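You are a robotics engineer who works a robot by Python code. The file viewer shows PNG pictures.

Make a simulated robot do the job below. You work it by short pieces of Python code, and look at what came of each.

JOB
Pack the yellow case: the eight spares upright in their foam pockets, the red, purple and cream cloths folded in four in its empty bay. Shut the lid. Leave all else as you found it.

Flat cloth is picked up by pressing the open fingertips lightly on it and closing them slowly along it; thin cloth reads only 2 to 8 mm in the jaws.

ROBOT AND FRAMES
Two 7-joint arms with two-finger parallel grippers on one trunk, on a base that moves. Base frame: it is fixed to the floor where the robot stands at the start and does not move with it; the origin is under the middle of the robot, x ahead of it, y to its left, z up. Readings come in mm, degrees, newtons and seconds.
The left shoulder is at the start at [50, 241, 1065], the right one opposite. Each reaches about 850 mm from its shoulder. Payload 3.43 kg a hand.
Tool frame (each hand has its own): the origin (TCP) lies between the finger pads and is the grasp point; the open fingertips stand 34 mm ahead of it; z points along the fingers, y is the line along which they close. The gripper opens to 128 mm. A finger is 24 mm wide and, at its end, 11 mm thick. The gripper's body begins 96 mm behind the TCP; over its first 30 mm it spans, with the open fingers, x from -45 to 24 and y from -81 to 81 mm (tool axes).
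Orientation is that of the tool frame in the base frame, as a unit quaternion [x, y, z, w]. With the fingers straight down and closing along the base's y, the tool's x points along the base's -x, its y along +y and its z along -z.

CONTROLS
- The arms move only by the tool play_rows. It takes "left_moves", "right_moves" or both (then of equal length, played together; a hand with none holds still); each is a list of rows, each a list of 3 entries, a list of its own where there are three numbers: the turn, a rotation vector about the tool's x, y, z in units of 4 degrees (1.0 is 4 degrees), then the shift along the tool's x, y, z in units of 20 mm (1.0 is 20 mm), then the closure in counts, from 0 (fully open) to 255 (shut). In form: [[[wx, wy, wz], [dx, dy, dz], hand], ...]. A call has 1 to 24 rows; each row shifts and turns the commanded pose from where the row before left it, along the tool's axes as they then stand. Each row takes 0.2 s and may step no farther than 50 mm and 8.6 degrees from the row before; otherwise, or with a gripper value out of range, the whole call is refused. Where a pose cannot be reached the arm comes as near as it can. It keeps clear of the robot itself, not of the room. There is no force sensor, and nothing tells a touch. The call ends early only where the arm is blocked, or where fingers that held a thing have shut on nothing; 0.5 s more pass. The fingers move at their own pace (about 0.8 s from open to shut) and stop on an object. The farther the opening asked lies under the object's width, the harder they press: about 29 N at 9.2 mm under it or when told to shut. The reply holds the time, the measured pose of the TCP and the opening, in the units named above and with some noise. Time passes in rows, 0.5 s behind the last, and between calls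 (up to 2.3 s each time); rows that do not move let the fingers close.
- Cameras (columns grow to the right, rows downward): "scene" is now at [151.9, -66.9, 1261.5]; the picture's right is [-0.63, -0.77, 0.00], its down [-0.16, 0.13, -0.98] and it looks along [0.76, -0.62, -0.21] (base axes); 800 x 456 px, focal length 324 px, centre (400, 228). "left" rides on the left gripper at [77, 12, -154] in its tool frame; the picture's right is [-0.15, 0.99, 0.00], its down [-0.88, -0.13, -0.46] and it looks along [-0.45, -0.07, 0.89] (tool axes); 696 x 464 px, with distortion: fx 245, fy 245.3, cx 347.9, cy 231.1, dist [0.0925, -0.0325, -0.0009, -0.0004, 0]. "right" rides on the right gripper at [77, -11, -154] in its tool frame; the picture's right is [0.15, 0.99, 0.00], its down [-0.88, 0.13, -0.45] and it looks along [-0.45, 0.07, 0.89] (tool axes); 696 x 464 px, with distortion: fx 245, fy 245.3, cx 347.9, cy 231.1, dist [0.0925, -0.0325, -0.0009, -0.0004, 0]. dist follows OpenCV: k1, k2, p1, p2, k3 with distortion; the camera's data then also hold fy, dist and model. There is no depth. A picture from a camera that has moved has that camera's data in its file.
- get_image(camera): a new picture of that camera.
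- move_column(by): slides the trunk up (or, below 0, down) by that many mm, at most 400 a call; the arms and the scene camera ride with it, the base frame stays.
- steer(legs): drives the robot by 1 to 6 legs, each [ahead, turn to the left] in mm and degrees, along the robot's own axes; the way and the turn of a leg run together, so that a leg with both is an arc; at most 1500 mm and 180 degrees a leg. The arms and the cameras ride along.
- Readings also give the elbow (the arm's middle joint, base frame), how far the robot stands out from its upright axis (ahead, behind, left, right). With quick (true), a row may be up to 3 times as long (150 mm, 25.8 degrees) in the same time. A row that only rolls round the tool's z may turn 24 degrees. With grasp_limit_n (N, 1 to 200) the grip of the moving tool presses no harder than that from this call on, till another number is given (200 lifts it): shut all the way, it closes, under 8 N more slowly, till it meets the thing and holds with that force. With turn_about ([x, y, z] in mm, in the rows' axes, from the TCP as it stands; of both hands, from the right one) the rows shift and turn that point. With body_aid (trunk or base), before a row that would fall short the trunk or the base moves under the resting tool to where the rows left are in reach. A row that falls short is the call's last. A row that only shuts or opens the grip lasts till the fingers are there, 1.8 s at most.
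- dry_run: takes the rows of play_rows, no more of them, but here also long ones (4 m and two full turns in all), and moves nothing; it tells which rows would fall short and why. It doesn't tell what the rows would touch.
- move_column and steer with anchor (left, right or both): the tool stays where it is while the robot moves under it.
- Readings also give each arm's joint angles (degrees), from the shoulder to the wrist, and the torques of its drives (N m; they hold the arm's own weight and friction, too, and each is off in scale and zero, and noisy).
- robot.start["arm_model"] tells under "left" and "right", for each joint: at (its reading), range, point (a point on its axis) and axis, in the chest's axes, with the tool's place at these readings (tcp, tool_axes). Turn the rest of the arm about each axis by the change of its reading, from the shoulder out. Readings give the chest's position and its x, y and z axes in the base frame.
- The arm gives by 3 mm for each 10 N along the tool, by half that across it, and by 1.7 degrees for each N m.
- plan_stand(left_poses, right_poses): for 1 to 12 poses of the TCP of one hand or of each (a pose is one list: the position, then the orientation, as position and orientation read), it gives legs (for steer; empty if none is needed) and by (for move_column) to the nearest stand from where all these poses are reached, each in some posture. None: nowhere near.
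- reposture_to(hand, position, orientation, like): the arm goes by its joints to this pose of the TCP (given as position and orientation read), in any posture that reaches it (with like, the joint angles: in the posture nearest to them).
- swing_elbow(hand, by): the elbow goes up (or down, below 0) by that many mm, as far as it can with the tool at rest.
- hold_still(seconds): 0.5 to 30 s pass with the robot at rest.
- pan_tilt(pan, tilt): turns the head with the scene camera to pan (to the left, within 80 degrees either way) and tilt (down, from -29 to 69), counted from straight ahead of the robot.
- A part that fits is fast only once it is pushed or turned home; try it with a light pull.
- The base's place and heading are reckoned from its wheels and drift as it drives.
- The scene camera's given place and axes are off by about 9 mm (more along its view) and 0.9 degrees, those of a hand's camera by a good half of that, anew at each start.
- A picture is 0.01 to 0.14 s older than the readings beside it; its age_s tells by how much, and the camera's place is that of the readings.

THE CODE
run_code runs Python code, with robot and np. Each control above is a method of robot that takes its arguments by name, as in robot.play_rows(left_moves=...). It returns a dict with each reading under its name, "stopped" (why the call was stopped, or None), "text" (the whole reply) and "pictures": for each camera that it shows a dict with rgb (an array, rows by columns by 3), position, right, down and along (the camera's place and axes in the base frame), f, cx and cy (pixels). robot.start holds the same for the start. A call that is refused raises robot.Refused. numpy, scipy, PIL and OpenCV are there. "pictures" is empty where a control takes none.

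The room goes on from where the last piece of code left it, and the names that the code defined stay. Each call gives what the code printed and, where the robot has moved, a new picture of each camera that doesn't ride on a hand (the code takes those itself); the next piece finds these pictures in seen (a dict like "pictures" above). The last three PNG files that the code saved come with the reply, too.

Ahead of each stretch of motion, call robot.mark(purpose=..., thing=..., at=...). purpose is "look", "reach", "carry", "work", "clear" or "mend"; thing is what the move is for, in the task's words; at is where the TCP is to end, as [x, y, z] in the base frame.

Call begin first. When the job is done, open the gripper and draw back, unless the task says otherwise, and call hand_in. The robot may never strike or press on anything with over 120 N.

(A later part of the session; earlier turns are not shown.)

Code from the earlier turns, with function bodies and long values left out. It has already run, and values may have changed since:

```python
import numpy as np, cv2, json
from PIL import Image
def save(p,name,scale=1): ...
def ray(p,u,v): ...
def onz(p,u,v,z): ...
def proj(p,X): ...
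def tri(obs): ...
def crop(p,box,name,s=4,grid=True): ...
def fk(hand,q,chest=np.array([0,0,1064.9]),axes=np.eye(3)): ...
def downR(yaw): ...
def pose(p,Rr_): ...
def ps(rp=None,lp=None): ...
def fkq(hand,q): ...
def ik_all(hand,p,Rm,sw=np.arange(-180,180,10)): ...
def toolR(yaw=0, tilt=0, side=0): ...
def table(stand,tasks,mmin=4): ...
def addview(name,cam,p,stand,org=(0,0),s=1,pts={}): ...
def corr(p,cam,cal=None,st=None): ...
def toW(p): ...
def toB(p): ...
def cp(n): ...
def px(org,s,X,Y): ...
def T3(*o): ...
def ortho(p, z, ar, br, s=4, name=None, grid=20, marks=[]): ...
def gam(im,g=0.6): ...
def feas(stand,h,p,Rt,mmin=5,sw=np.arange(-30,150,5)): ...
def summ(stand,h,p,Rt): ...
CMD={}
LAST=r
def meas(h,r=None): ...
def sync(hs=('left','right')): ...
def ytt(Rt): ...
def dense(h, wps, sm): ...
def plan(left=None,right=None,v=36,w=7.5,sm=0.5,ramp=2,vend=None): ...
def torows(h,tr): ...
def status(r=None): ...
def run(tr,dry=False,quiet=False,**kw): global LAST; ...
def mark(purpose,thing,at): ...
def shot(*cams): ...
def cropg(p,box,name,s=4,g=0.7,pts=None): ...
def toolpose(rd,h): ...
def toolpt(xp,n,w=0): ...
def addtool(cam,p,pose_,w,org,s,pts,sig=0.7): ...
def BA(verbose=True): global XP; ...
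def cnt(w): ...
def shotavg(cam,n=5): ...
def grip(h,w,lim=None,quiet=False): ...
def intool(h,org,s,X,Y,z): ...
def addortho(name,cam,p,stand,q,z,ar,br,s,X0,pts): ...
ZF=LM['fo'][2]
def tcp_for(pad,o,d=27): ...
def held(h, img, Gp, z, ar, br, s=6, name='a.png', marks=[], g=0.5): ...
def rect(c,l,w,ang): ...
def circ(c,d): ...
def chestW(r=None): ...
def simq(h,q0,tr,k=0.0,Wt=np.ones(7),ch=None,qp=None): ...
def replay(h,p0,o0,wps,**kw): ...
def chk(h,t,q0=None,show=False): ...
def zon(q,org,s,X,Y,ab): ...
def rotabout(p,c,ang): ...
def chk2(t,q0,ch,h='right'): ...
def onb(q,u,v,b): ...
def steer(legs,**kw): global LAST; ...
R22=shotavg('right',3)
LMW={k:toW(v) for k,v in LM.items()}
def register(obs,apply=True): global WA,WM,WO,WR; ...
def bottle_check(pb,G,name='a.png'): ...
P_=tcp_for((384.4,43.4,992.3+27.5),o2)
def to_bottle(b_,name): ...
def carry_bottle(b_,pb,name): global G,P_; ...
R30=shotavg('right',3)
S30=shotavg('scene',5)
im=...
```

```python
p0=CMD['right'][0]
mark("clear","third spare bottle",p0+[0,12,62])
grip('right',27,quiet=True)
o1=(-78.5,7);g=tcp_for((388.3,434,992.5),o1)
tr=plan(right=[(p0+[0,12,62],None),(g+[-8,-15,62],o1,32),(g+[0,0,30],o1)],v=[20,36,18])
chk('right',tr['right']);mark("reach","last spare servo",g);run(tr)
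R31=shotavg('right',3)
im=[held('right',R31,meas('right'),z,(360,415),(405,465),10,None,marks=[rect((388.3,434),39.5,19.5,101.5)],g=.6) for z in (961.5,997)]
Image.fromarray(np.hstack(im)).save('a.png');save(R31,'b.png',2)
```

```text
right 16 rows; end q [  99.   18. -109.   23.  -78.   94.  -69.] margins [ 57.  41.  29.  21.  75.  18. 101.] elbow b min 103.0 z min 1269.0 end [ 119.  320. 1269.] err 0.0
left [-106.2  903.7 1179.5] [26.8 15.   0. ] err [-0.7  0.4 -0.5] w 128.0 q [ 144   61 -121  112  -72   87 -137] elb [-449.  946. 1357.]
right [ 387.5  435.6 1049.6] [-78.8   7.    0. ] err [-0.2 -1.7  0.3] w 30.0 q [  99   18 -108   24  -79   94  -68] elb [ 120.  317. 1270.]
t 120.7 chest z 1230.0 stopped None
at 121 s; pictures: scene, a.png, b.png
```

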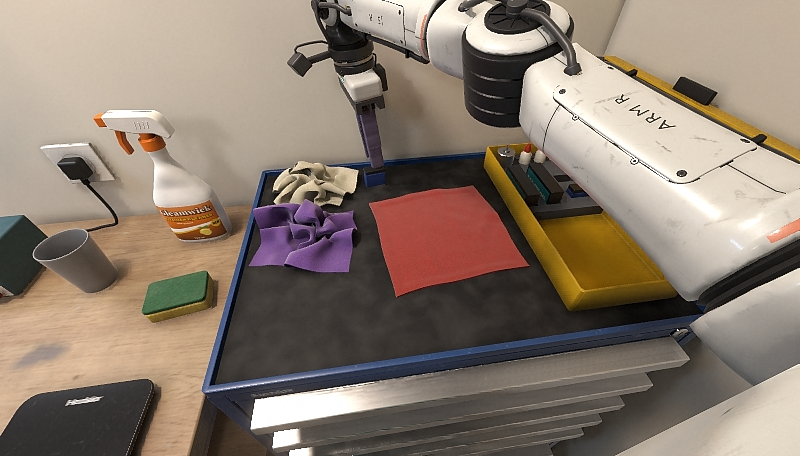

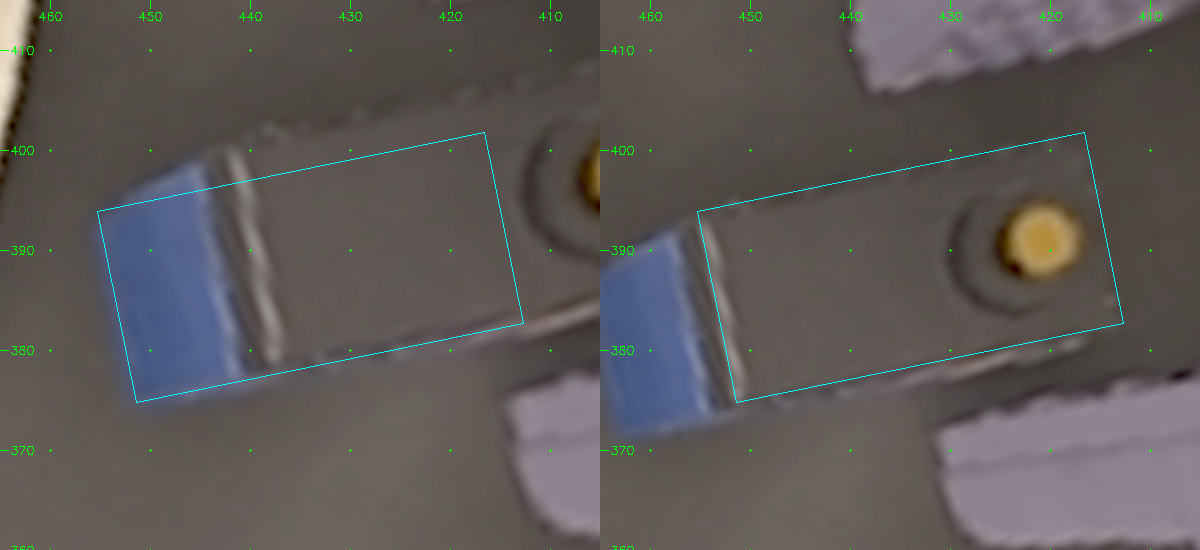

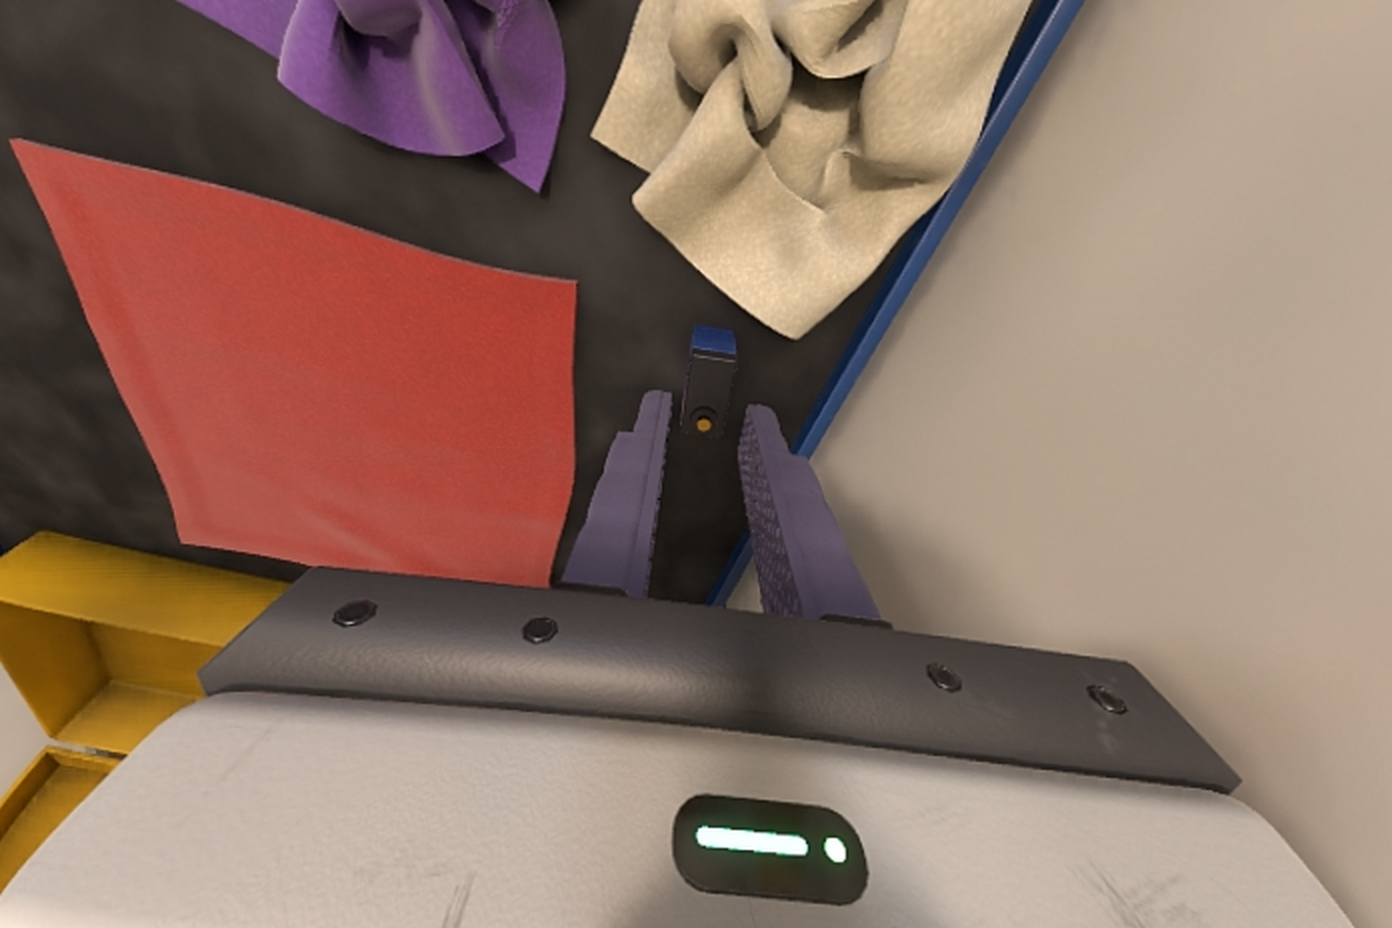

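```python
CMD['right']=(CMD['right'][0]+[-0.3,-1.0,0.3],CMD['right'][1])
g=tcp_for((387.9,434.3,992.8),o1)
run(plan(right=[(g,o1)],v=15,ramp=1),quiet=True)
grip('right',0,14)
R32=shotavg('right',3);G32=meas('right')
im=[held('right',R32,G32,z,(360,415),(405,465),8,None,marks=[rect((387.9,434.3),39.5,19.5,101.5)],g=.6) for z in (961.5,997)]
Image.fromarray(np.hstack(im)).save('a.png')
mark("carry","last spare servo",(314,59,1024))
run(plan(right=[(g+[-4,0,45],None),(g+[-15,0,80],(-66,7))],v=[20,25]),quiet=True)
steer([[6,-27]])
robot.pan_tilt(pan=-4,tilt=46)
S33=shotavg('scene',3);R33=shotavg('right',3);L33=shotavg('left',3)
save(R33,'b.png',2);save(S33,'c.png',2)
```

```text
left [-106.2  903.8 1179.5] [26.8 15.   0. ] err [-0.7  0.5 -0.5] w 128.0 q [ 144   61 -121  112  -72   87 -137] elb [-449.  946. 1357.]
right [ 388.4  437.  1019.8] [-78.8   7.1   0.1] err [ 1.1 -0.5  0.2] w 19.6 q [  96   19 -108   25  -80   91  -68] elb [ 122.  315. 1255.]
t 122.8 chest z 1230.0 stopped None
left [  91.5  745.3 1179.7] [-0.7 15.   0.1] err [-0.2  0.8 -0.3] w 128.0 q [ 144   61 -121  112  -72   87 -137] elb [-193.  941. 1358.]
right [ 302.   110.3 1099.1] [-93.6   7.2  -0.2] err [ 0.2 -0.9 -0.5] w 19.6 q [ 106   23 -110   36  -78   96  -75] elb [   8.   95. 1305.]
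t 126.5 chest z 1230.6 stopped None
chest [-333.6  431.7 1230.6] 1.51
at 128 s; pictures: scene, a.png, b.png, c.png
```

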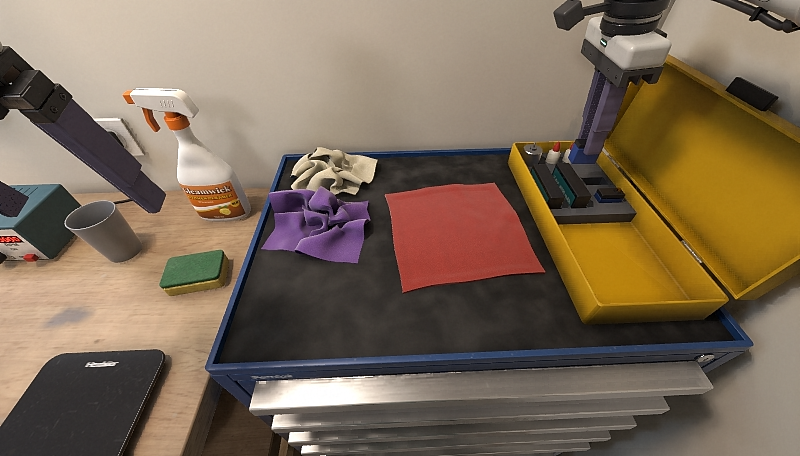

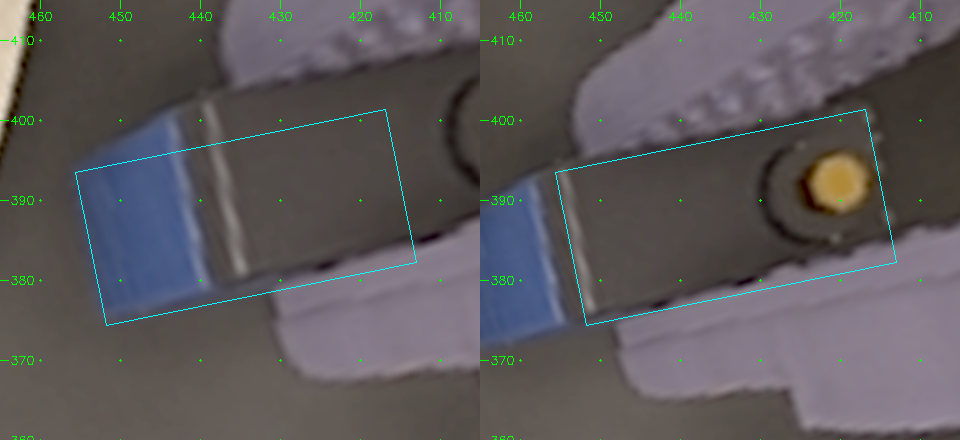

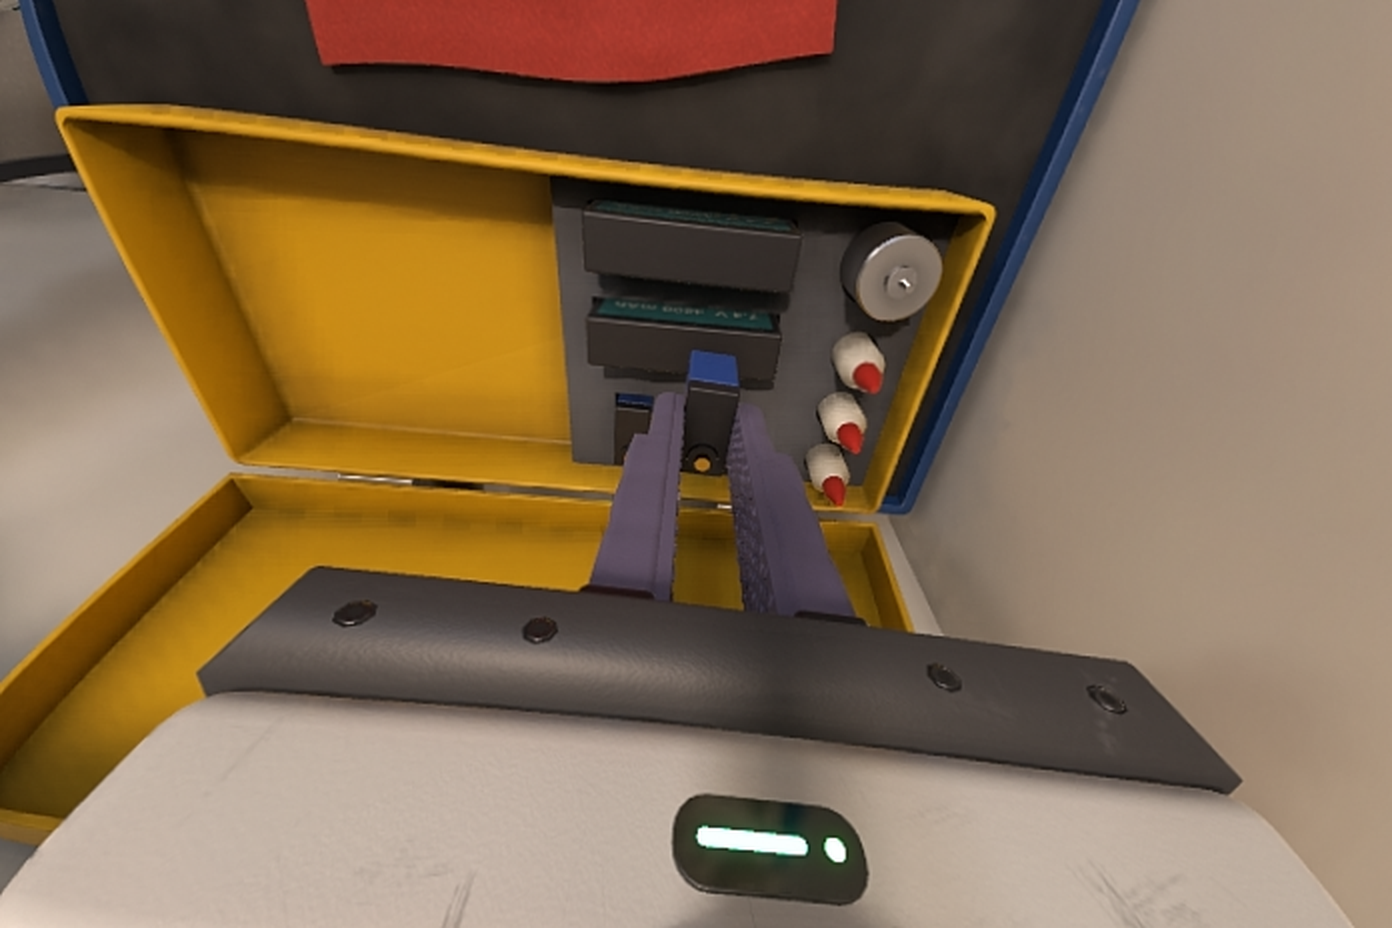

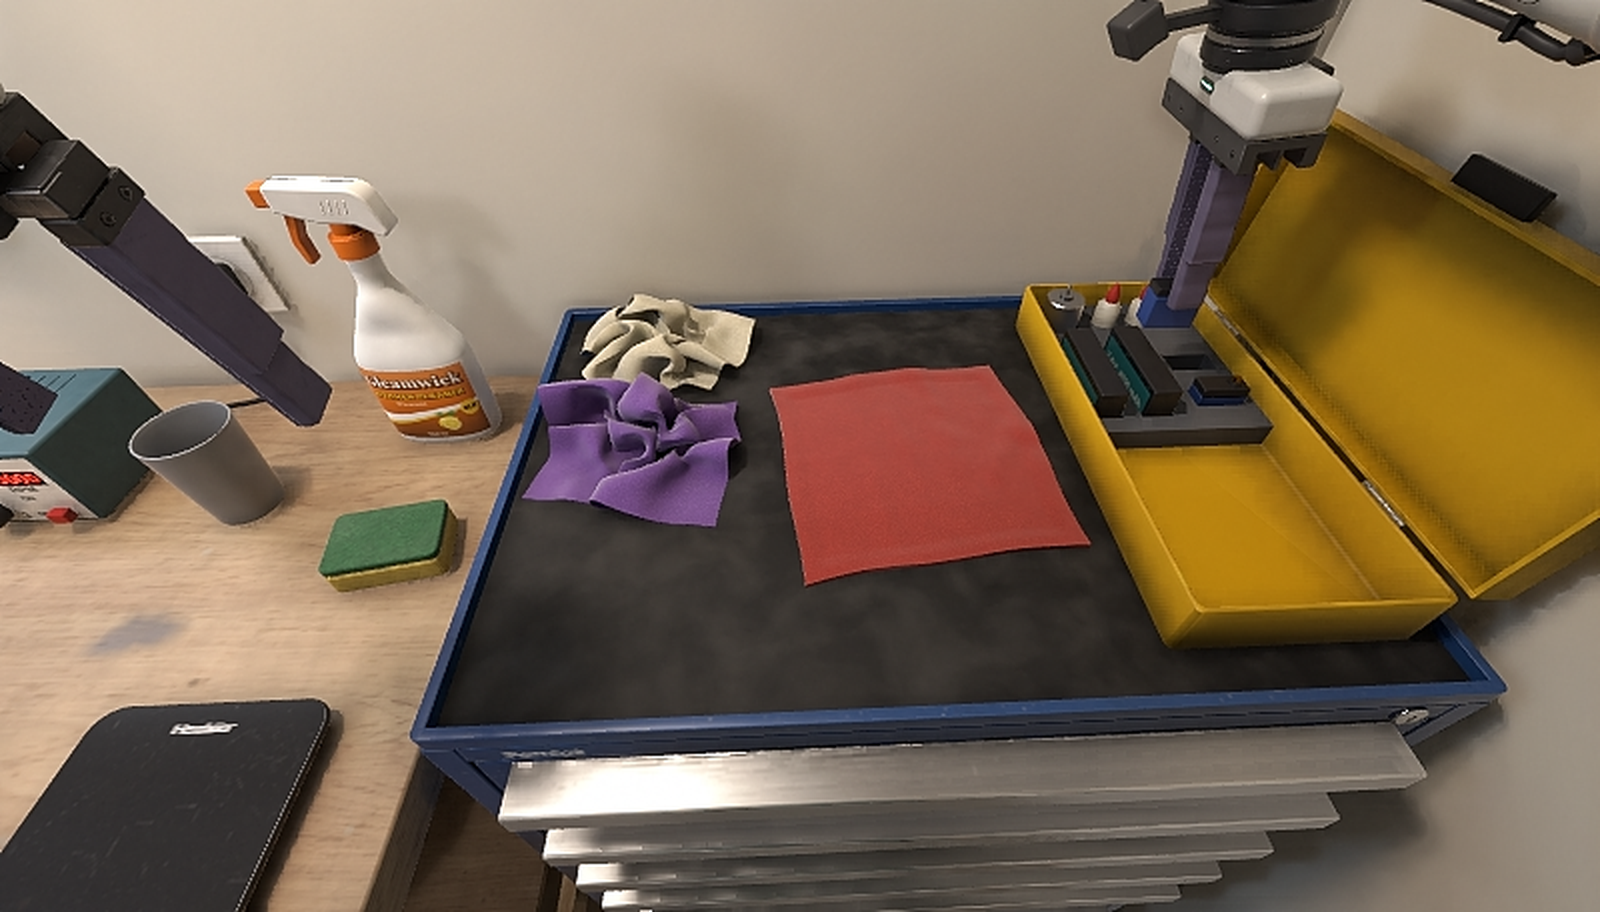

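```python
register([('right',R33,2,dict(rNR=(322,66),rFR=(833,53),cNL=(60,115),cFL=(992,211),fo=(573,462)),1),('scene',S33,2,dict(rFL=(769,389),rNL=(806,584),rNR=(1090,545),rFR=(990,365),pNR=(716,527),pNL=(522,498),cNL=(1198,607),cNR=(1455,599),cFL=(1028,287)),1)])
sync(['right'])
o2=(-89.8,7);P_=np.array([314.0,56.3+3.0,1019.8+27.5])
tr=plan(right=[(P_+[0,6,28],o2),(P_,None)],v=[24,12]);chk('right',tr['right']);run(tr,dry=True)
run(tr)
R34=shotavg('right',3);dz=meas('right')[0][2]-G32[0][2]
im=[held('right',R34,meas('right'),z,(285,345),(20,95),7,None,marks=[rect((314.5,56),l,w,90.2)],g=.5) for z,l,w in ((ZF,42.2,22),(961.5+dz,39.5,19.5),(997+dz,39.5,19.5))]
Image.fromarray(np.hstack(im)).save('a.png');cropg(R34,(290,150,420,260),'b.png',7,0.5);print(LAST['stands out'])
```

```text
shift [-1.38 -2.08 -0.22] res [ 0.6 -1.8 -0.4 -0.3  0.6 -0.3  0.4  0.9  0.   0.1  0.7 -0.  -0.2  0.7  0.3 -0.3 -0.4  0.2 -0.3 -0.1  0.2  0.2  0.5  0.8  0.5  0.1  0.1 -0.2]
right 7 rows; end q [ 100.   25. -110.   28.  -79.   91.  -87.] margins [64. 46. 37. 25. 85. 19. 85.] elbow b min 87.0 z min 1273.0 end [  13.   87. 1273.] err 0.0
7 rows; every row is in reach
left [  90.7  747.  1179.6] [-0.5 15.   0.1] err [-0.2  0.8 -0.4] w 128.0 q [ 144   61 -121  112  -72   87 -137] elb [-194.  941. 1358.]
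right [ 313.6   59.6 1047.9] [-89.9   7.2   0.2] err [-0.4  0.3  0.6] w 19.6 q [ 100   25 -110   30  -79   91  -86] elb [  12.   85. 1274.]
t 129.8 chest z 1230.6 stopped None
[700.0, 280.0, 580.0, 420.0]
at 130 s; pictures: scene, a.png, b.png
```

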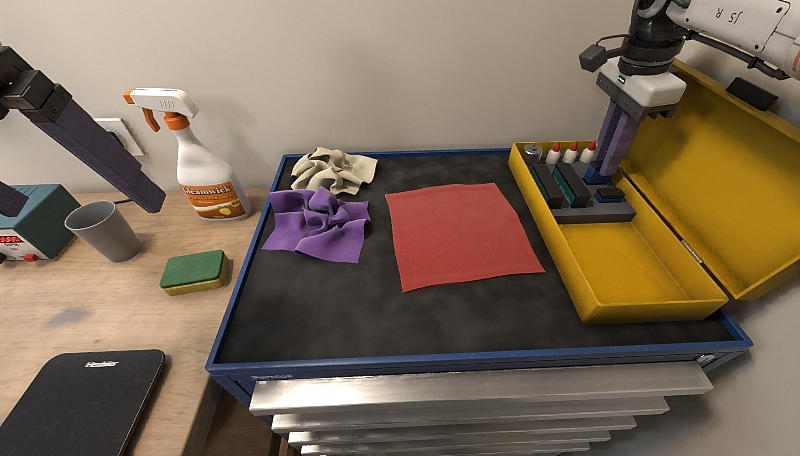

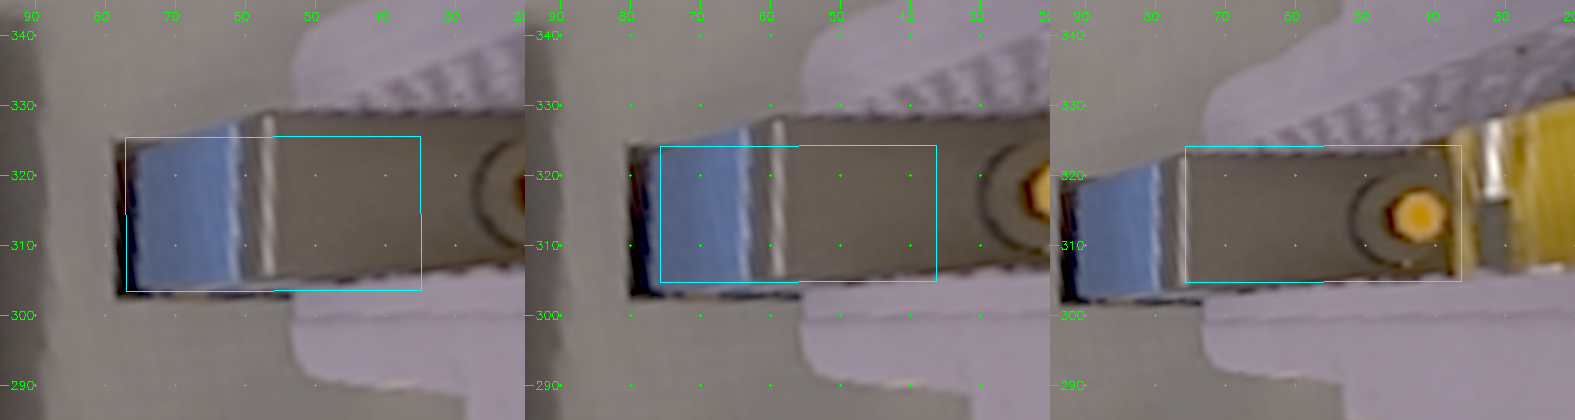

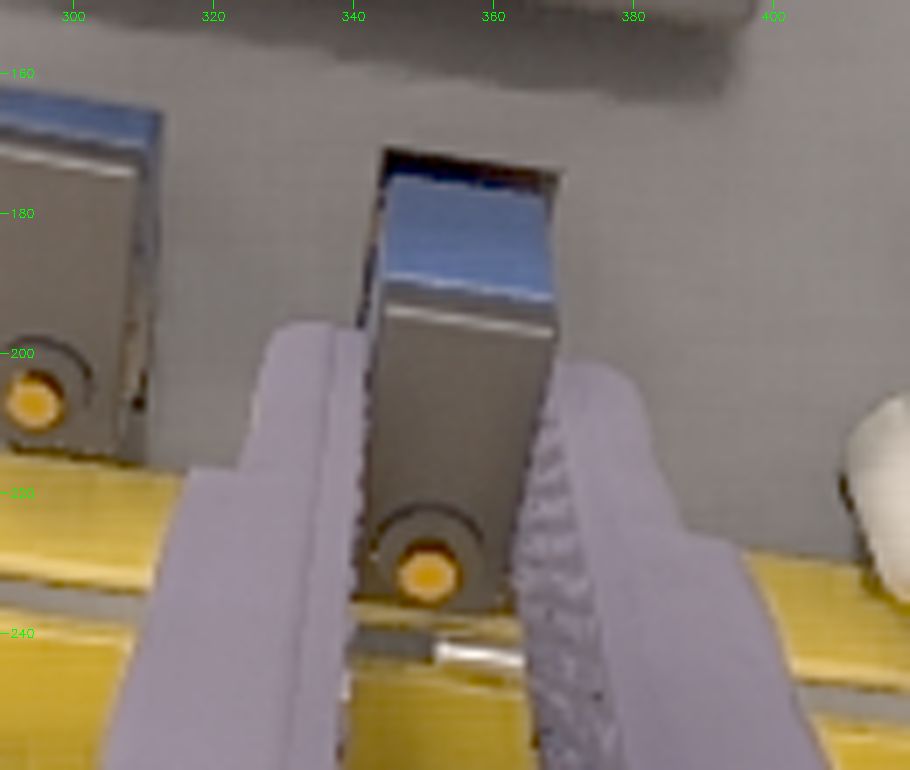

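```python
run(plan(right=[(P_+[0.2,0.3,-23.3],None)],v=8,ramp=1,sm=0))
R35=shotavg('right',3);cropg(R35,(290,150,420,260),'b.png',5,0.6);print(LAST['right_joint torques'])
S35=shotavg('scene',3)
ZT=961.5
Image.fromarray(gam(ortho(corr(S35,'scene'),964,(0,460),(180,680),2.5,grid=50),.8)).save('a.png')
for k in ('rNL','rNR','rFL','rFR','pNL','pNR','pFL','pFR','cr'): print(k,LMW[k].round(1))
```

```text
left [  90.8  746.9 1179.6] [-0.5 15.   0.1] err [-0.2  0.7 -0.4] w 128.0 q [ 144   61 -121  112  -72   87 -137] elb [-194.  941. 1358.]
right [ 313.9   59.8 1024.7] [-89.9   7.2   0.2] err [-0.3  0.2  0.7] w 19.6 q [  98   26 -110   31  -80   88  -85] elb [  12.   82. 1264.]
t 130.8 chest z 1230.7 stopped None
[17.96, -0.18, 2.95, -1.08, -0.13, -0.06, 0.13]
rNL [100.2 428.1 963.5]
rNR [126.3 211.  964.2]
rFL [318.7 451.9 964.8]
rFR [344.5 235.5 964.6]
pNL [193.4 654.8 962.3]
pNR [158.5 496.3 960.7]
pFL [ 283.2  649.8 1007. ]
pFR [297.7 481.8 969. ]
cr [416.5 464.7 976.2]
at 131 s; pictures: scene, b.png, a.png
```

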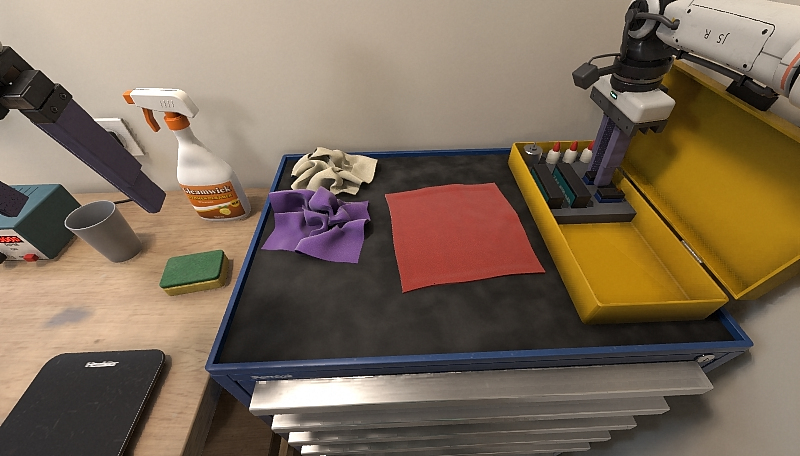

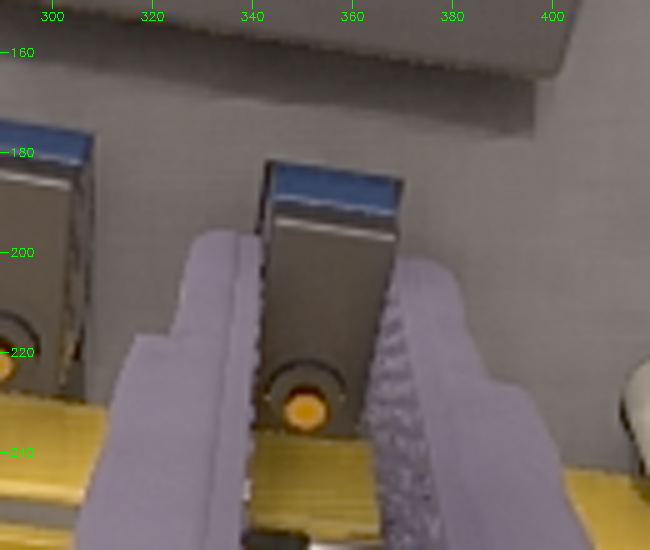

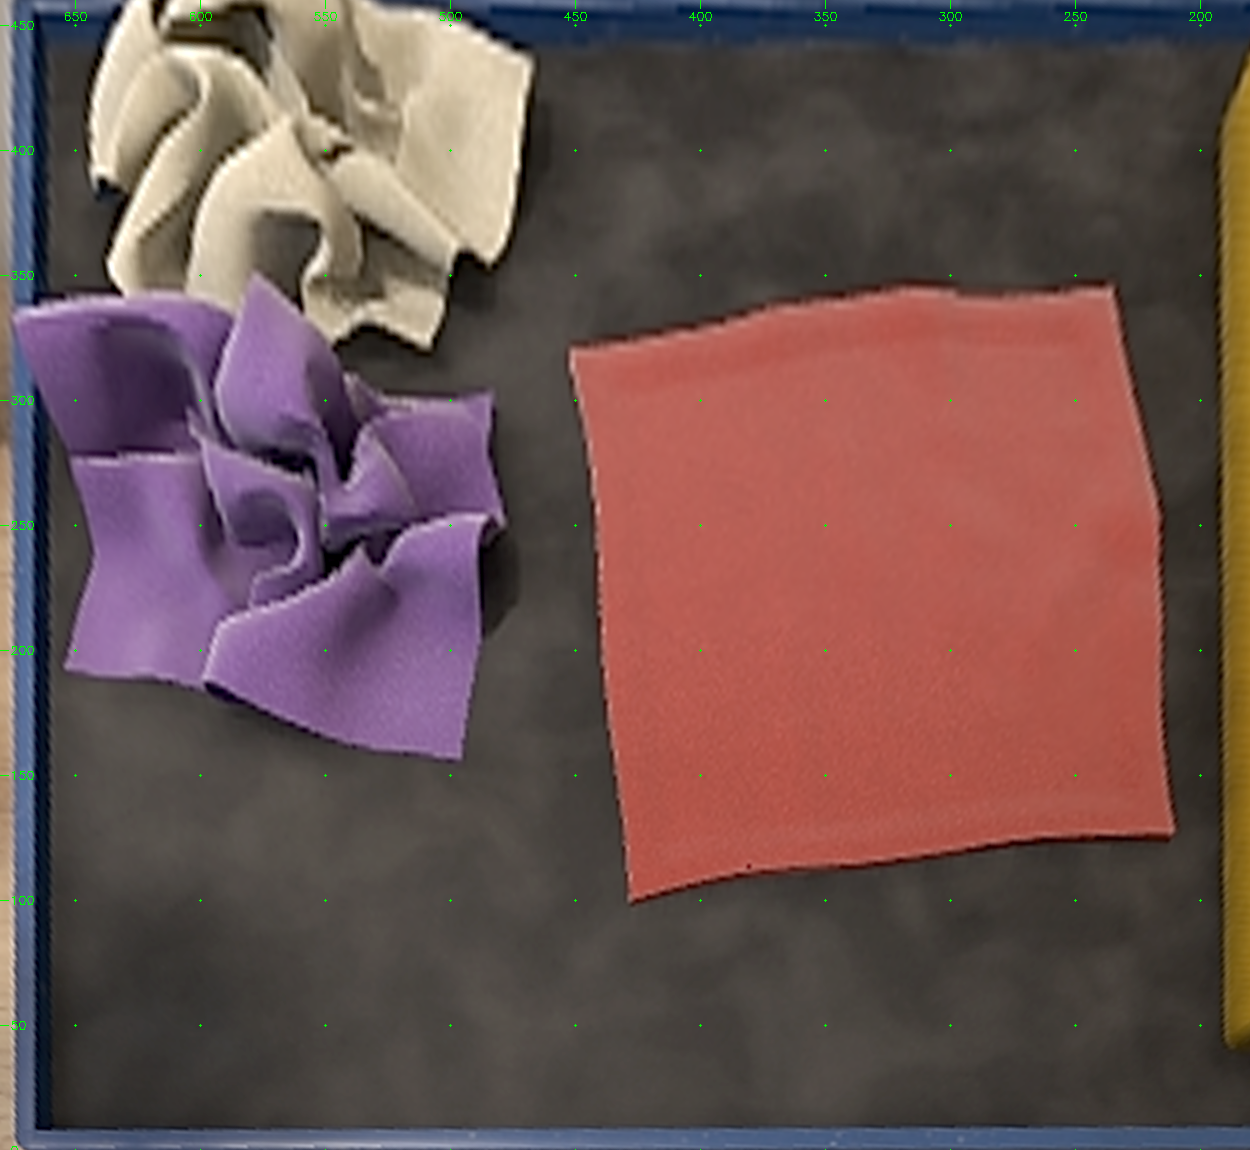

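```python
c,A=chestW();ST=(c[0],c[1],np.degrees(np.arctan2(A[1,0],A[0,0])));print(ST)
def lst(h,p,o,st=None):
    sol=feas(st or ST,h,p,toolR(*o),mmin=0,sw=np.arange(15,150,15))
    print(h,p,o)
    for s in sol: print('    ',s[0],s[2].round(),'elb',s[1].round(),'mg',round(s[3]))
lst('left',(215,415,997),(-83.5,6))
lst('left',(215,415,1120),(-83.5,6))
lst('left',(50,565,1005),(-90,6,30))
lst('left',(85,480,995),(0,0))
lst('left',(135,70,1110),(0,15,-35))
lst('left',(135,170,1010),(0,10,-35))
lst('left',(190,125,1115),(-90,30,25))
lst('left',(85,125,1010),(-90,30,25))
```

```text
(np.float64(-333.21543121766797), np.float64(431.85451985163627), np.float64(1.71522141297382))
left (215, 415, 997) (-83.5, 6)
     15 [  62.  -17.  -26.   57.   22. -114.  -48.] elb [ -20.  585. 1107.] mg 1
     30 [  66.  -11.  -38.   57.   38. -111.  -41.] elb [  -7.  613. 1120.] mg 4
     45 [  71.   -6.  -51.   57.   53. -105.  -36.] elb [   5.  637. 1140.] mg 10
     45 [  71.   -6.  -51.   57. -127.  105.  144.] elb [   5.  637. 1140.] mg 10
     60 [ 77.  -2. -63.  57.  67. -99. -32.] elb [  13.  655. 1167.] mg 16
     60 [  77.   -2.  -63.   57. -113.   99.  148.] elb [  13.  655. 1167.] mg 16
     75 [ 83.   0. -77.  57.  80. -92. -30.] elb [  18.  667. 1198.] mg 23
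     75 [  83.    0.  -77.   57. -100.   92.  150.] elb [  18.  667. 1198.] mg 22
     90 [ 90.   1. -90.  57.  93. -85. -30.] elb [  20.  671. 1231.] mg 24
     90 [ 90.   1. -90.  57. -87.  85. 150.] elb [  20.  671. 1231.] mg 22
     105 [  97.    1. -103.   57.  106.  -78.  -31.] elb [  18.  667. 1264.] mg 24
     105 [  97.    1. -103.   57.  -74.   78.  149.] elb [  18.  667. 1264.] mg 23
     120 [ 104.   -2. -116.   57.  120.  -71.  -34.] elb [  13.  655. 1295.] mg 21
     120 [ 104.   -2. -116.   57.  -60.   71.  146.] elb [  13.  655. 1295.] mg 21
     135 [ 110.   -6. -129.   57.  -45.   65.  141.] elb [   4.  637. 1322.] mg 17
left (215, 415, 1120) (-83.5, 6)
     45 [  85.   -9.  -45.   51.   57. -115.  -36.] elb [  15.  619. 1216.] mg 0
     45 [  85.   -9.  -45.   51. -123.  115.  144.] elb [  15.  619. 1216.] mg 0
     60 [  90.   -5.  -58.   51.   71. -109.  -33.] elb [  18.  638. 1239.] mg 6
     60 [  90.   -5.  -58.   51. -109.  109.  147.] elb [  18.  638. 1239.] mg 6
     75 [  95.   -3.  -71.   51.   85. -103.  -31.] elb [  17.  650. 1265.] mg 12
     75 [ 95.  -3. -71.  51. -95. 103. 149.] elb [  17.  650. 1265.] mg 12
     90 [101.  -1. -84.  51.  99. -96. -32.] elb [  13.  656. 1294.] mg 19
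     90 [101.  -1. -84.  51. -81.  96. 148.] elb [  13.  656. 1294.] mg 19
     105 [108.  -1. -98.  51. 112. -90. -33.] elb [   6.  656. 1322.] mg 22
     105 [108.  -1. -98.  51. -68.  90. 147.] elb [   6.  656. 1322.] mg 22
     120 [ 114.   -3. -111.   51.  126.  -84.  -37.] elb [  -4.  648. 1348.] mg 20
     120 [ 114.   -3. -111.   51.  -54.   84.  143.] elb [  -4.  648. 1348.] mg 20
     135 [ 119.   -6. -124.   51.  -40.   80.  139.] elb [ -17.  634. 1371.] mg 17
left (50, 565, 1005) (-90, 6, 30)
     60 [  51.   38.  -57.  141.   43. -108.  -11.] elb [ -90.  857. 1078.] mg 3
     75 [ 68.  43. -74. 141.  50. -97.  -1.] elb [ -74.  880. 1146.] mg 3
     90 [ 87.  45. -93. 141.  55. -86.   8.] elb [ -64.  887. 1218.] mg 3
     105 [ 106.   42. -112.  141.   58.  -74.   16.] elb [ -62.  876. 1290.] mg 3
     105 [ 106.   42. -112.  141. -122.   74. -164.] elb [ -62.  876. 1290.] mg 3
     120 [ 122.   35. -127.  141.   59.  -62.   24.] elb [ -66.  847. 1358.] mg 3
     120 [ 122.   35. -127.  141. -121.   62. -156.] elb [ -66.  847. 1358.] mg 3
     120 [-58. 145.  53. 141.  59. -62.  24.] elb [ -66.  847. 1358.] mg 2
     120 [ -58.  145.   53.  141. -121.   62. -156.] elb [ -66.  847. 1358.] mg 2
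     135 [ 134.   26. -139.  141.   58.  -49.   33.] elb [ -78.  804. 1416.] mg 3
     135 [ 134.   26. -139.  141. -122.   49. -147.] elb [ -78.  804. 1416.] mg 3
left (85, 480, 995) (0, 0)
     60 [  67.   15.  -63.  100.   70. -113.   74.] elb [  -8.  743. 1120.] mg 2
     60 [  67.   15.  -63.  100. -110.  113. -106.] elb [  -8.  743. 1120.] mg 2
     75 [  78.   18.  -76.  100.   81. -102.   77.] elb [   2.  763. 1173.] mg 13
     75 [  78.   18.  -76.  100.  -99.  102. -103.] elb [   2.  763. 1173.] mg 13
     90 [ 90.  20. -90. 100.  90. -90.  78.] elb [   5.  770. 1231.] mg 25
     90 [  90.   20.  -90.  100.  -90.   90. -102.] elb [   5.  770. 1231.] mg 25
     105 [ 102.   19. -104.  100.  100.  -78.   77.] elb [   2.  763. 1288.] mg 37
     105 [ 102.   19. -104.  100.  -80.   78. -103.] elb [   2.  763. 1288.] mg 37
     120 [ 113.   15. -117.  100.  110.  -67.   74.] elb [  -9.  744. 1341.] mg 30
     120 [ 113.   15. -117.  100.  -70.   67. -106.] elb [  -9.  744. 1341.] mg 30
     135 [ 123.    8. -129.  100.  122.  -57.   68.] elb [ -25.  713. 1387.] mg 18
     135 [ 123.    8. -129.  100.  -58.   57. -112.] elb [ -25.  713. 1387.] mg 18
left (135, 70, 1110) (0, 15, -35)
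left (135, 170, 1010) (0, 10, -35)
     45 [ 64. -19. -60.  64.  54. -74.  64.] elb [ -25.  564. 1113.] mg 4
     45 [  64.  -19.  -60.   64. -126.   74. -116.] elb [ -25.  564. 1113.] mg 4
     60 [ 71. -16. -71.  64.  65. -67.  68.] elb [  -8.  580. 1143.] mg 7
     60 [  71.  -16.  -71.   64. -115.   67. -112.] elb [  -8.  580. 1143.] mg 7
     75 [ 79. -14. -81.  64.  77. -59.  71.] elb [   4.  589. 1178.] mg 9
     75 [  79.  -14.  -81.   64. -103.   59. -109.] elb [   4.  589. 1178.] mg 9
     90 [ 87. -14. -92.  64.  89. -51.  73.] elb [   8.  591. 1215.] mg 9
     90 [  87.  -14.  -92.   64.  -91.   51. -107.] elb [   8.  591. 1215.] mg 9
     105 [  95.  -15. -103.   64.  102.  -43.   72.] elb [   7.  586. 1252.] mg 8
     105 [  95.  -15. -103.   64.  -78.   43. -108.] elb [   7.  586. 1252.] mg 8
     120 [ 103.  -17. -114.   64.  118.  -36.   67.] elb [  -2.  574. 1287.] mg 6
     120 [ 103.  -17. -114.   64.  -62.   36. -113.] elb [  -2.  574. 1287.] mg 6
     135 [ 110.  -21. -124.   64.  -42.   29. -122.] elb [ -16.  556. 1317.] mg 2
left (190, 125, 1115) (-90, 30, 25)
left (85, 125, 1010) (-90, 30, 25)
at 131 s; pictures: none, as the robot has not moved
```

```python
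def summ2(st,h,p,o):
    ok=[s for s in feas(st,h,p,toolR(*o),mmin=6,sw=np.arange(60,150,5)) if s[2][5]>0]
    if not ok: return 'NONE'
    m=min(ok,key=lambda s:abs(s[0]-115))
    return f'sw {ok[0][0]}..{ok[-1][0]} at{m[0]} q {m[2].round()} eb {m[1][1]:.0f}'
for hd in (-8,-13,-18):
    st=(ST[0],ST[1],hd);print(hd)
    for h,p,o in [('right',(234,245,995),(-263.5,0)),('right',(234,245,1120),(-263.5,0)),('right',(50,395,1005),(-270,0,-25)),('left',(215,415,995),(96.5,-6)),('left',(50,565,1005),(90,-6,-25)),('left',(135,70,1110),(0,10,-35)),('left',(135,170,1010),(0,10,-35)),('left',(190,125,1115),(90,-25,-25)),('left',(85,125,1010),(90,-25,-25)),('right',(170,510,995),(-270,0)),('right',(280,400,1010),(-270,0,-15)),('right',(300,400,1200),(-270,0,-30)),('left',(300,600,1200),(90,0,-30)),('left',(400,480,995),(0,25))]:
        print('   ',h,p,o,summ2(st,h,p,o))
```

```text
-8
    right (234, 245, 995) (-263.5, 0) sw 60..140 at115 q [ 102.   12. -115.   57.  -68.   78.  116.] eb 100
    right (234, 245, 1120) (-263.5, 0) sw 75..145 at115 q [ 112.    9. -111.   51.  -62.   91.  113.] eb 114
    right (50, 395, 1005) (-270, 0, -25) sw 105..145 at115 q [ 110.    9. -109.  120. -105.   73. -163.] eb 117
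    left (215, 415, 995) (96.5, -6) sw 60..140 at115 q [ 105.   15. -115.   73.  -67.   70.  -24.] eb 684
    left (50, 565, 1005) (90, -6, -25) NONE
    left (135, 70, 1110) (0, 10, -35) NONE
    left (135, 170, 1010) (0, 10, -35) sw 60..145 at115 q [ 102.   -3. -112.   77.  -79.   36.  -97.] eb 587
    left (190, 125, 1115) (90, -25, -25) NONE
    left (85, 125, 1010) (90, -25, -25) NONE
    right (170, 510, 995) (-270, 0) NONE
    right (280, 400, 1010) (-270, 0, -15) sw 60..145 at115 q [ 100.   -9. -111.   46.  -77.   70.  136.] eb 210
    right (300, 400, 1200) (-270, 0, -30) sw 65..145 at115 q [ 117.   -6. -103.   50.  -82.   75.  138.] eb 198
    left (300, 600, 1200) (90, 0, -30) sw 60..130 at115 q [ 133.   38. -122.   87.  -81.   70.  -38.] eb 810
    left (400, 480, 995) (0, 25) sw 65..140 at115 q [  97.    9. -115.   44.  -85.   60. -135.] eb 652
-13
    right (234, 245, 995) (-263.5, 0) sw 60..140 at115 q [ 100.    2. -114.   47.  -67.   80.  111.] eb 123
    right (234, 245, 1120) (-263.5, 0) sw 70..145 at115 q [ 110.   -1. -110.   38.  -63.   94.  107.] eb 142
    right (50, 395, 1005) (-270, 0, -25) sw 125..145 at125 q [ 118.    1. -113.  116. -100.   63. -165.] eb 133
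    left (215, 415, 995) (96.5, -6) sw 60..140 at115 q [ 107.   23. -117.   80.  -68.   68.  -20.] eb 692
    left (50, 565, 1005) (90, -6, -25) NONE
    left (135, 70, 1110) (0, 10, -35) sw 70..125 at115 q [ 108.  -15. -105.   53.  -66.   49. -105.] eb 495
    left (135, 170, 1010) (0, 10, -35) sw 60..145 at115 q [ 103.    4. -113.   83.  -84.   36.  -89.] eb 589
    left (190, 125, 1115) (90, -25, -25) sw 65..135 at115 q [ 110.  -12. -104.   59.  -89.   59.    5.] eb 509
    left (85, 125, 1010) (90, -25, -25) sw 85..125 at115 q [ 104.  -14. -108.   81. -108.   58.   34.] eb 499
    right (170, 510, 995) (-270, 0) NONE
    right (280, 400, 1010) (-270, 0, -15) NONE
    right (300, 400, 1200) (-270, 0, -30) sw 75..130 at115 q [ 115.  -15. -101.   38.  -80.   75.  131.] eb 223
    left (300, 600, 1200) (90, 0, -30) sw 60..125 at115 q [ 139.   44. -129.   92.  -81.   70.  -36.] eb 817
    left (400, 480, 995) (0, 25) sw 70..135 at115 q [ 100.   19. -117.   55.  -89.   60. -128.] eb 672
-18
    right (234, 245, 995) (-263.5, 0) sw 60..145 at115 q [  97.   -9. -113.   32.  -66.   83.  104.] eb 157
    right (234, 245, 1120) (-263.5, 0) sw 65..125 at115 q [ 105.  -16. -109.   15.  -64.   99.   96.] eb 199
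    right (50, 395, 1005) (-270, 0, -25) NONE
    left (215, 415, 995) (96.5, -6) sw 60..135 at115 q [ 109.   30. -119.   87.  -70.   67.  -17.] eb 699
    left (50, 565, 1005) (90, -6, -25) NONE
    left (135, 70, 1110) (0, 10, -35) sw 60..145 at115 q [ 109.   -7. -106.   62.  -70.   48.  -98.] eb 500
    left (135, 170, 1010) (0, 10, -35) sw 60..145 at115 q [ 104.   10. -114.   89.  -90.   35.  -83.] eb 589
    left (190, 125, 1115) (90, -25, -25) sw 70..145 at115 q [ 111.   -5. -105.   67.  -91.   60.   10.] eb 512
    left (85, 125, 1010) (90, -25, -25) sw 85..140 at115 q [ 104.   -8. -109.   86. -110.   60.   39.] eb 493
    right (170, 510, 995) (-270, 0) NONE
    right (280, 400, 1010) (-270, 0, -15) NONE
    right (300, 400, 1200) (-270, 0, -30) NONE
    left (300, 600, 1200) (90, 0, -30) sw 65..130 at115 q [ 148.   49. -138.   97.  -80.   70.  -35.] eb 821
    left (400, 480, 995) (0, 25) sw 70..135 at115 q [ 102.   28. -119.   64.  -91.   60. -123.] eb 685
at 131 s; pictures: none, as the robot has not moved
```

```python
def tip_tcp(ab,o,zlow,w=0):
    M=toolR(*o).as_matrix()
    low=min((M@np.array([x,y,0]))[2] for x in (-11,11) for y in (-w/2-5,w/2+5))
    return np.array([ab[0],ab[1],zlow-low])-34*M[:,2]
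oR=(6,8);oL=(6,12)
gR=tip_tcp((318,340),oR,961.0);gL=tip_tcp((140,321.5),oL,961.0);print(gR,gL)
p0=CMD['right'][0]
tr=plan(right=[(p0+[0,6,62],None),((310,250,1095),(-20,8),50),(gR+[0,0,55],oR),(gR+[0,0,15],oR)],left=[((98,720,1170),None),((125,450,1110),(5,13),50),(gL+[0,0,55],oL),(gL+[0,0,15],oL)],v=[20,38,34,18])
chk('right',tr['right']);chk('left',tr['left']);run(tr,dry=True)
mark("clear","last spare servo",p0+[0,6,62])
grip('right',28,quiet=True)
tr=plan(right=[(p0+[0,6,62],None),((310,250,1095),(-20,8),50),(gR+[0,0,55],oR),(gR+[0,0,15],oR)],left=[((98,720,1170),None),((125,450,1110),(5,13),50),(gL+[0,0,55],oL),(gL+[0,0,15],oL)],v=[20,38,34,18])
mark("reach","red cloth",gR)
run(tr)
S36,L36,R36=shot('scene','left','right');save(L36,'a.png',1.5);save(R36,'b.png',1.5)
TQ0={h:np.array(LAST[h+'_joint torques']) for h in CMD}
```

```text
[313.29403633 339.50538329 996.20001845] [132.96972722 320.76108856 996.54404702]
right 21 rows; end q [  97.   10. -103.   47.  -81.   79. -148.] margins [64. 33. 37. 24. 83. 21. 24.] elbow b min 85.0 z min 1262.0 end [  32.  168. 1262.] err 0.0
left 21 rows; end q [ 114.  -16. -117.   71.  -68.   67.  -96.] margins [26.  7. 26. 31. 92. 29. 36.] elbow b min 582.0 z min 1341.0 end [ -15.  582. 1341.] err 0.0
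21 rows; every row is in reach
left [ 132.5  321.3 1011.4] [ 5.8 12.1  0.2] err [-0.5  0.6 -0.1] w 49.2 q [ 113  -15 -117   72  -69   67  -96] elb [ -14.  583. 1339.]
right [ 313.9  340.2 1011.6] [ 6.1  7.9 -0.1] err [0.6 0.7 0.4] w 49.6 q [  96   10 -102   46  -82   80 -148] elb [  33.  169. 1260.]
t 136.7 chest z 1230.8 stopped None
at 137 s; pictures: scene, a.png, b.png
```

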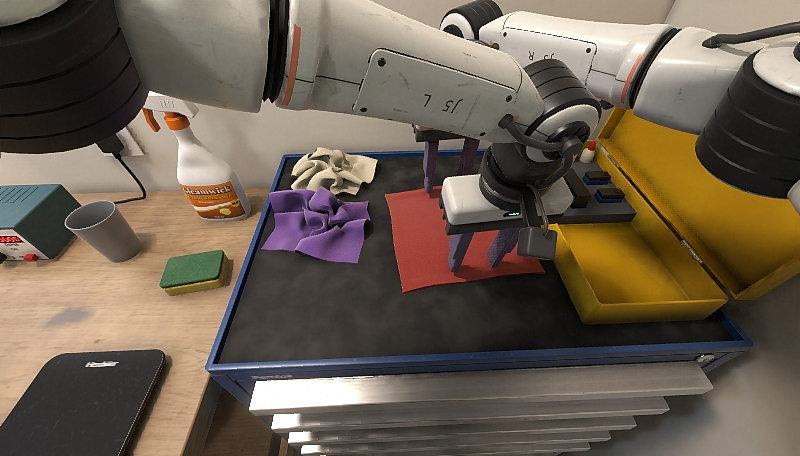

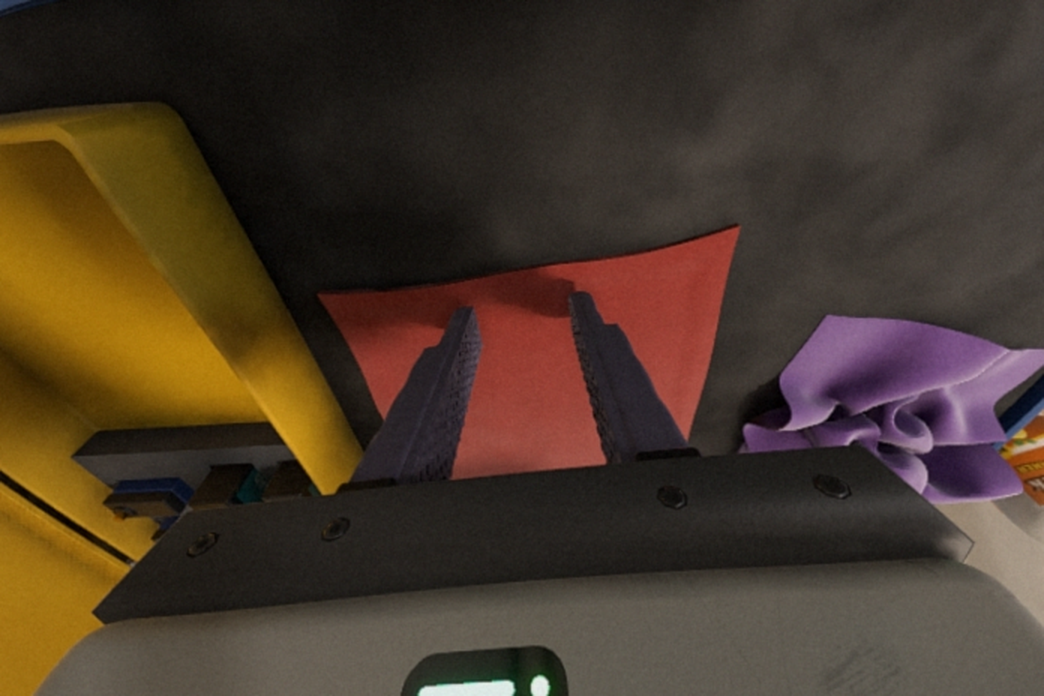

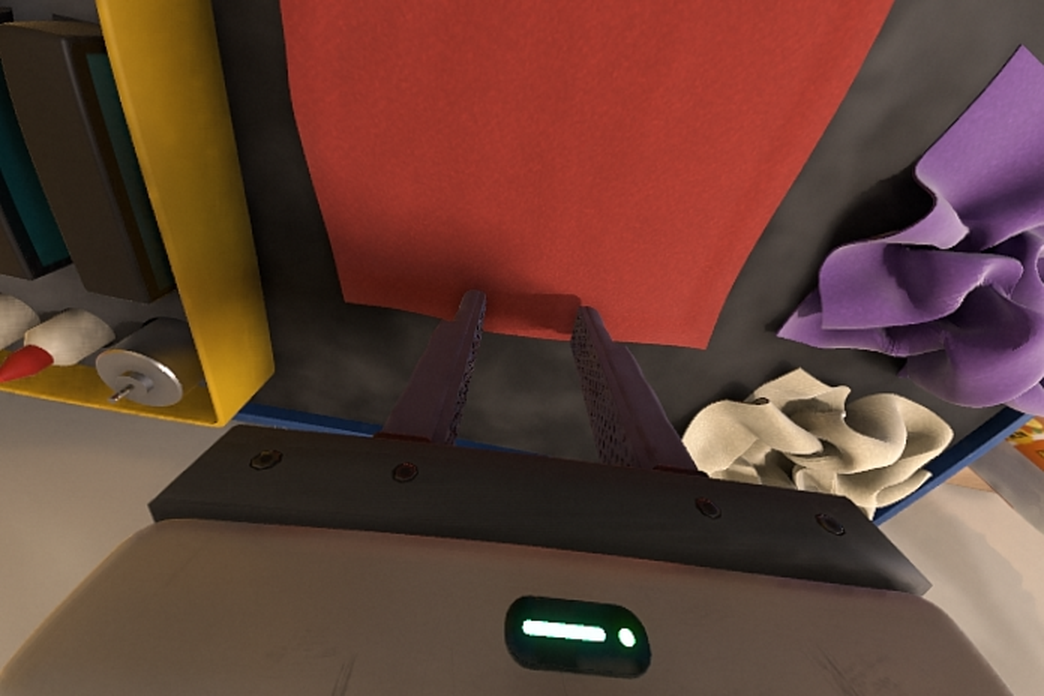

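```python
def force(h,tq0):
    c,A=chestW();t,Rm,pts,axs=fkq(h,LAST[h+'_joint angles']);J=np.cross(axs,t-pts)/1000
    f=np.linalg.lstsq(J,np.array(LAST[h+'_joint torques'])-tq0,rcond=None)[0];return (-A@f).round(1)
run(plan(right=[(gR,oR)],left=[(gL,oL)],v=6,ramp=1))
for h in CMD: print(h,force(h,TQ0[h]))
```

```text
left [132.6 322.  999.2] [ 5.8 12.2  0.1] err [-0.3  1.2  2.7] w 49.2 q [ 112  -16 -118   72  -70   66  -96] elb [ -12.  582. 1333.]
right [314.2 339.8 998.7] [ 6.1  8.  -0.1] err [0.9 0.3 2.5] w 49.6 q [  95   10 -102   46  -83   78 -148] elb [  33.  169. 1253.]
t 137.8 chest z 1231.0 stopped None
left [-1.3  2.   8. ]
right [ 0.6 -0.2  3.1]
at 138 s; pictures: scene
```

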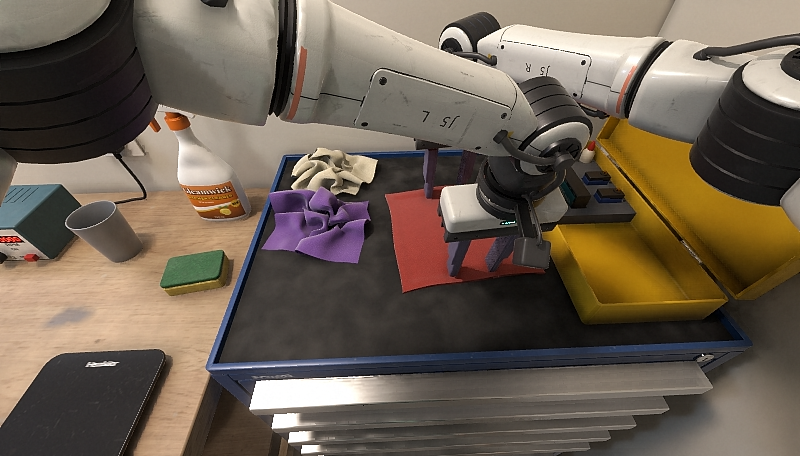

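```python
def slowgrip(hs,w0,w1,n,lim=None,dz=0):
    tr={h:np.array([np.r_[CMD[h][0]+[0,0,dz*(i+1)/n],ytt(CMD[h][1]),cnt(w)] for i,w in enumerate(np.linspace(w0,w1,n+1)[1:])]) for h in hs}
    return run(tr,**({'grasp_limit_n':lim} if lim else {}))
mark("work","red cloth",gR)
slowgrip(['left','right'],50,0,8,lim=200)
S37,L37,R37=shot('scene','left','right');save(L37,'a.png',1.5);save(R37,'b.png',1.5);cropg(S37,(360,150,580,320),'c.png',4,.9)
```

```text
left [133.2 321.8 999. ] [ 6.  11.8 -0. ] err [0.2 1.  2.5] w 4.8 q [ 112  -16 -117   71  -70   66  -96] elb [ -12.  582. 1332.]
right [313.8 339.9 998.8] [6.  8.3 0.2] err [0.5 0.4 2.6] w 7.8 q [  95   10 -102   47  -83   78 -148] elb [  32.  166. 1253.]
t 155.0 chest z 1230.8 stopped None
at 155 s; pictures: scene, a.png, b.png, c.png
```

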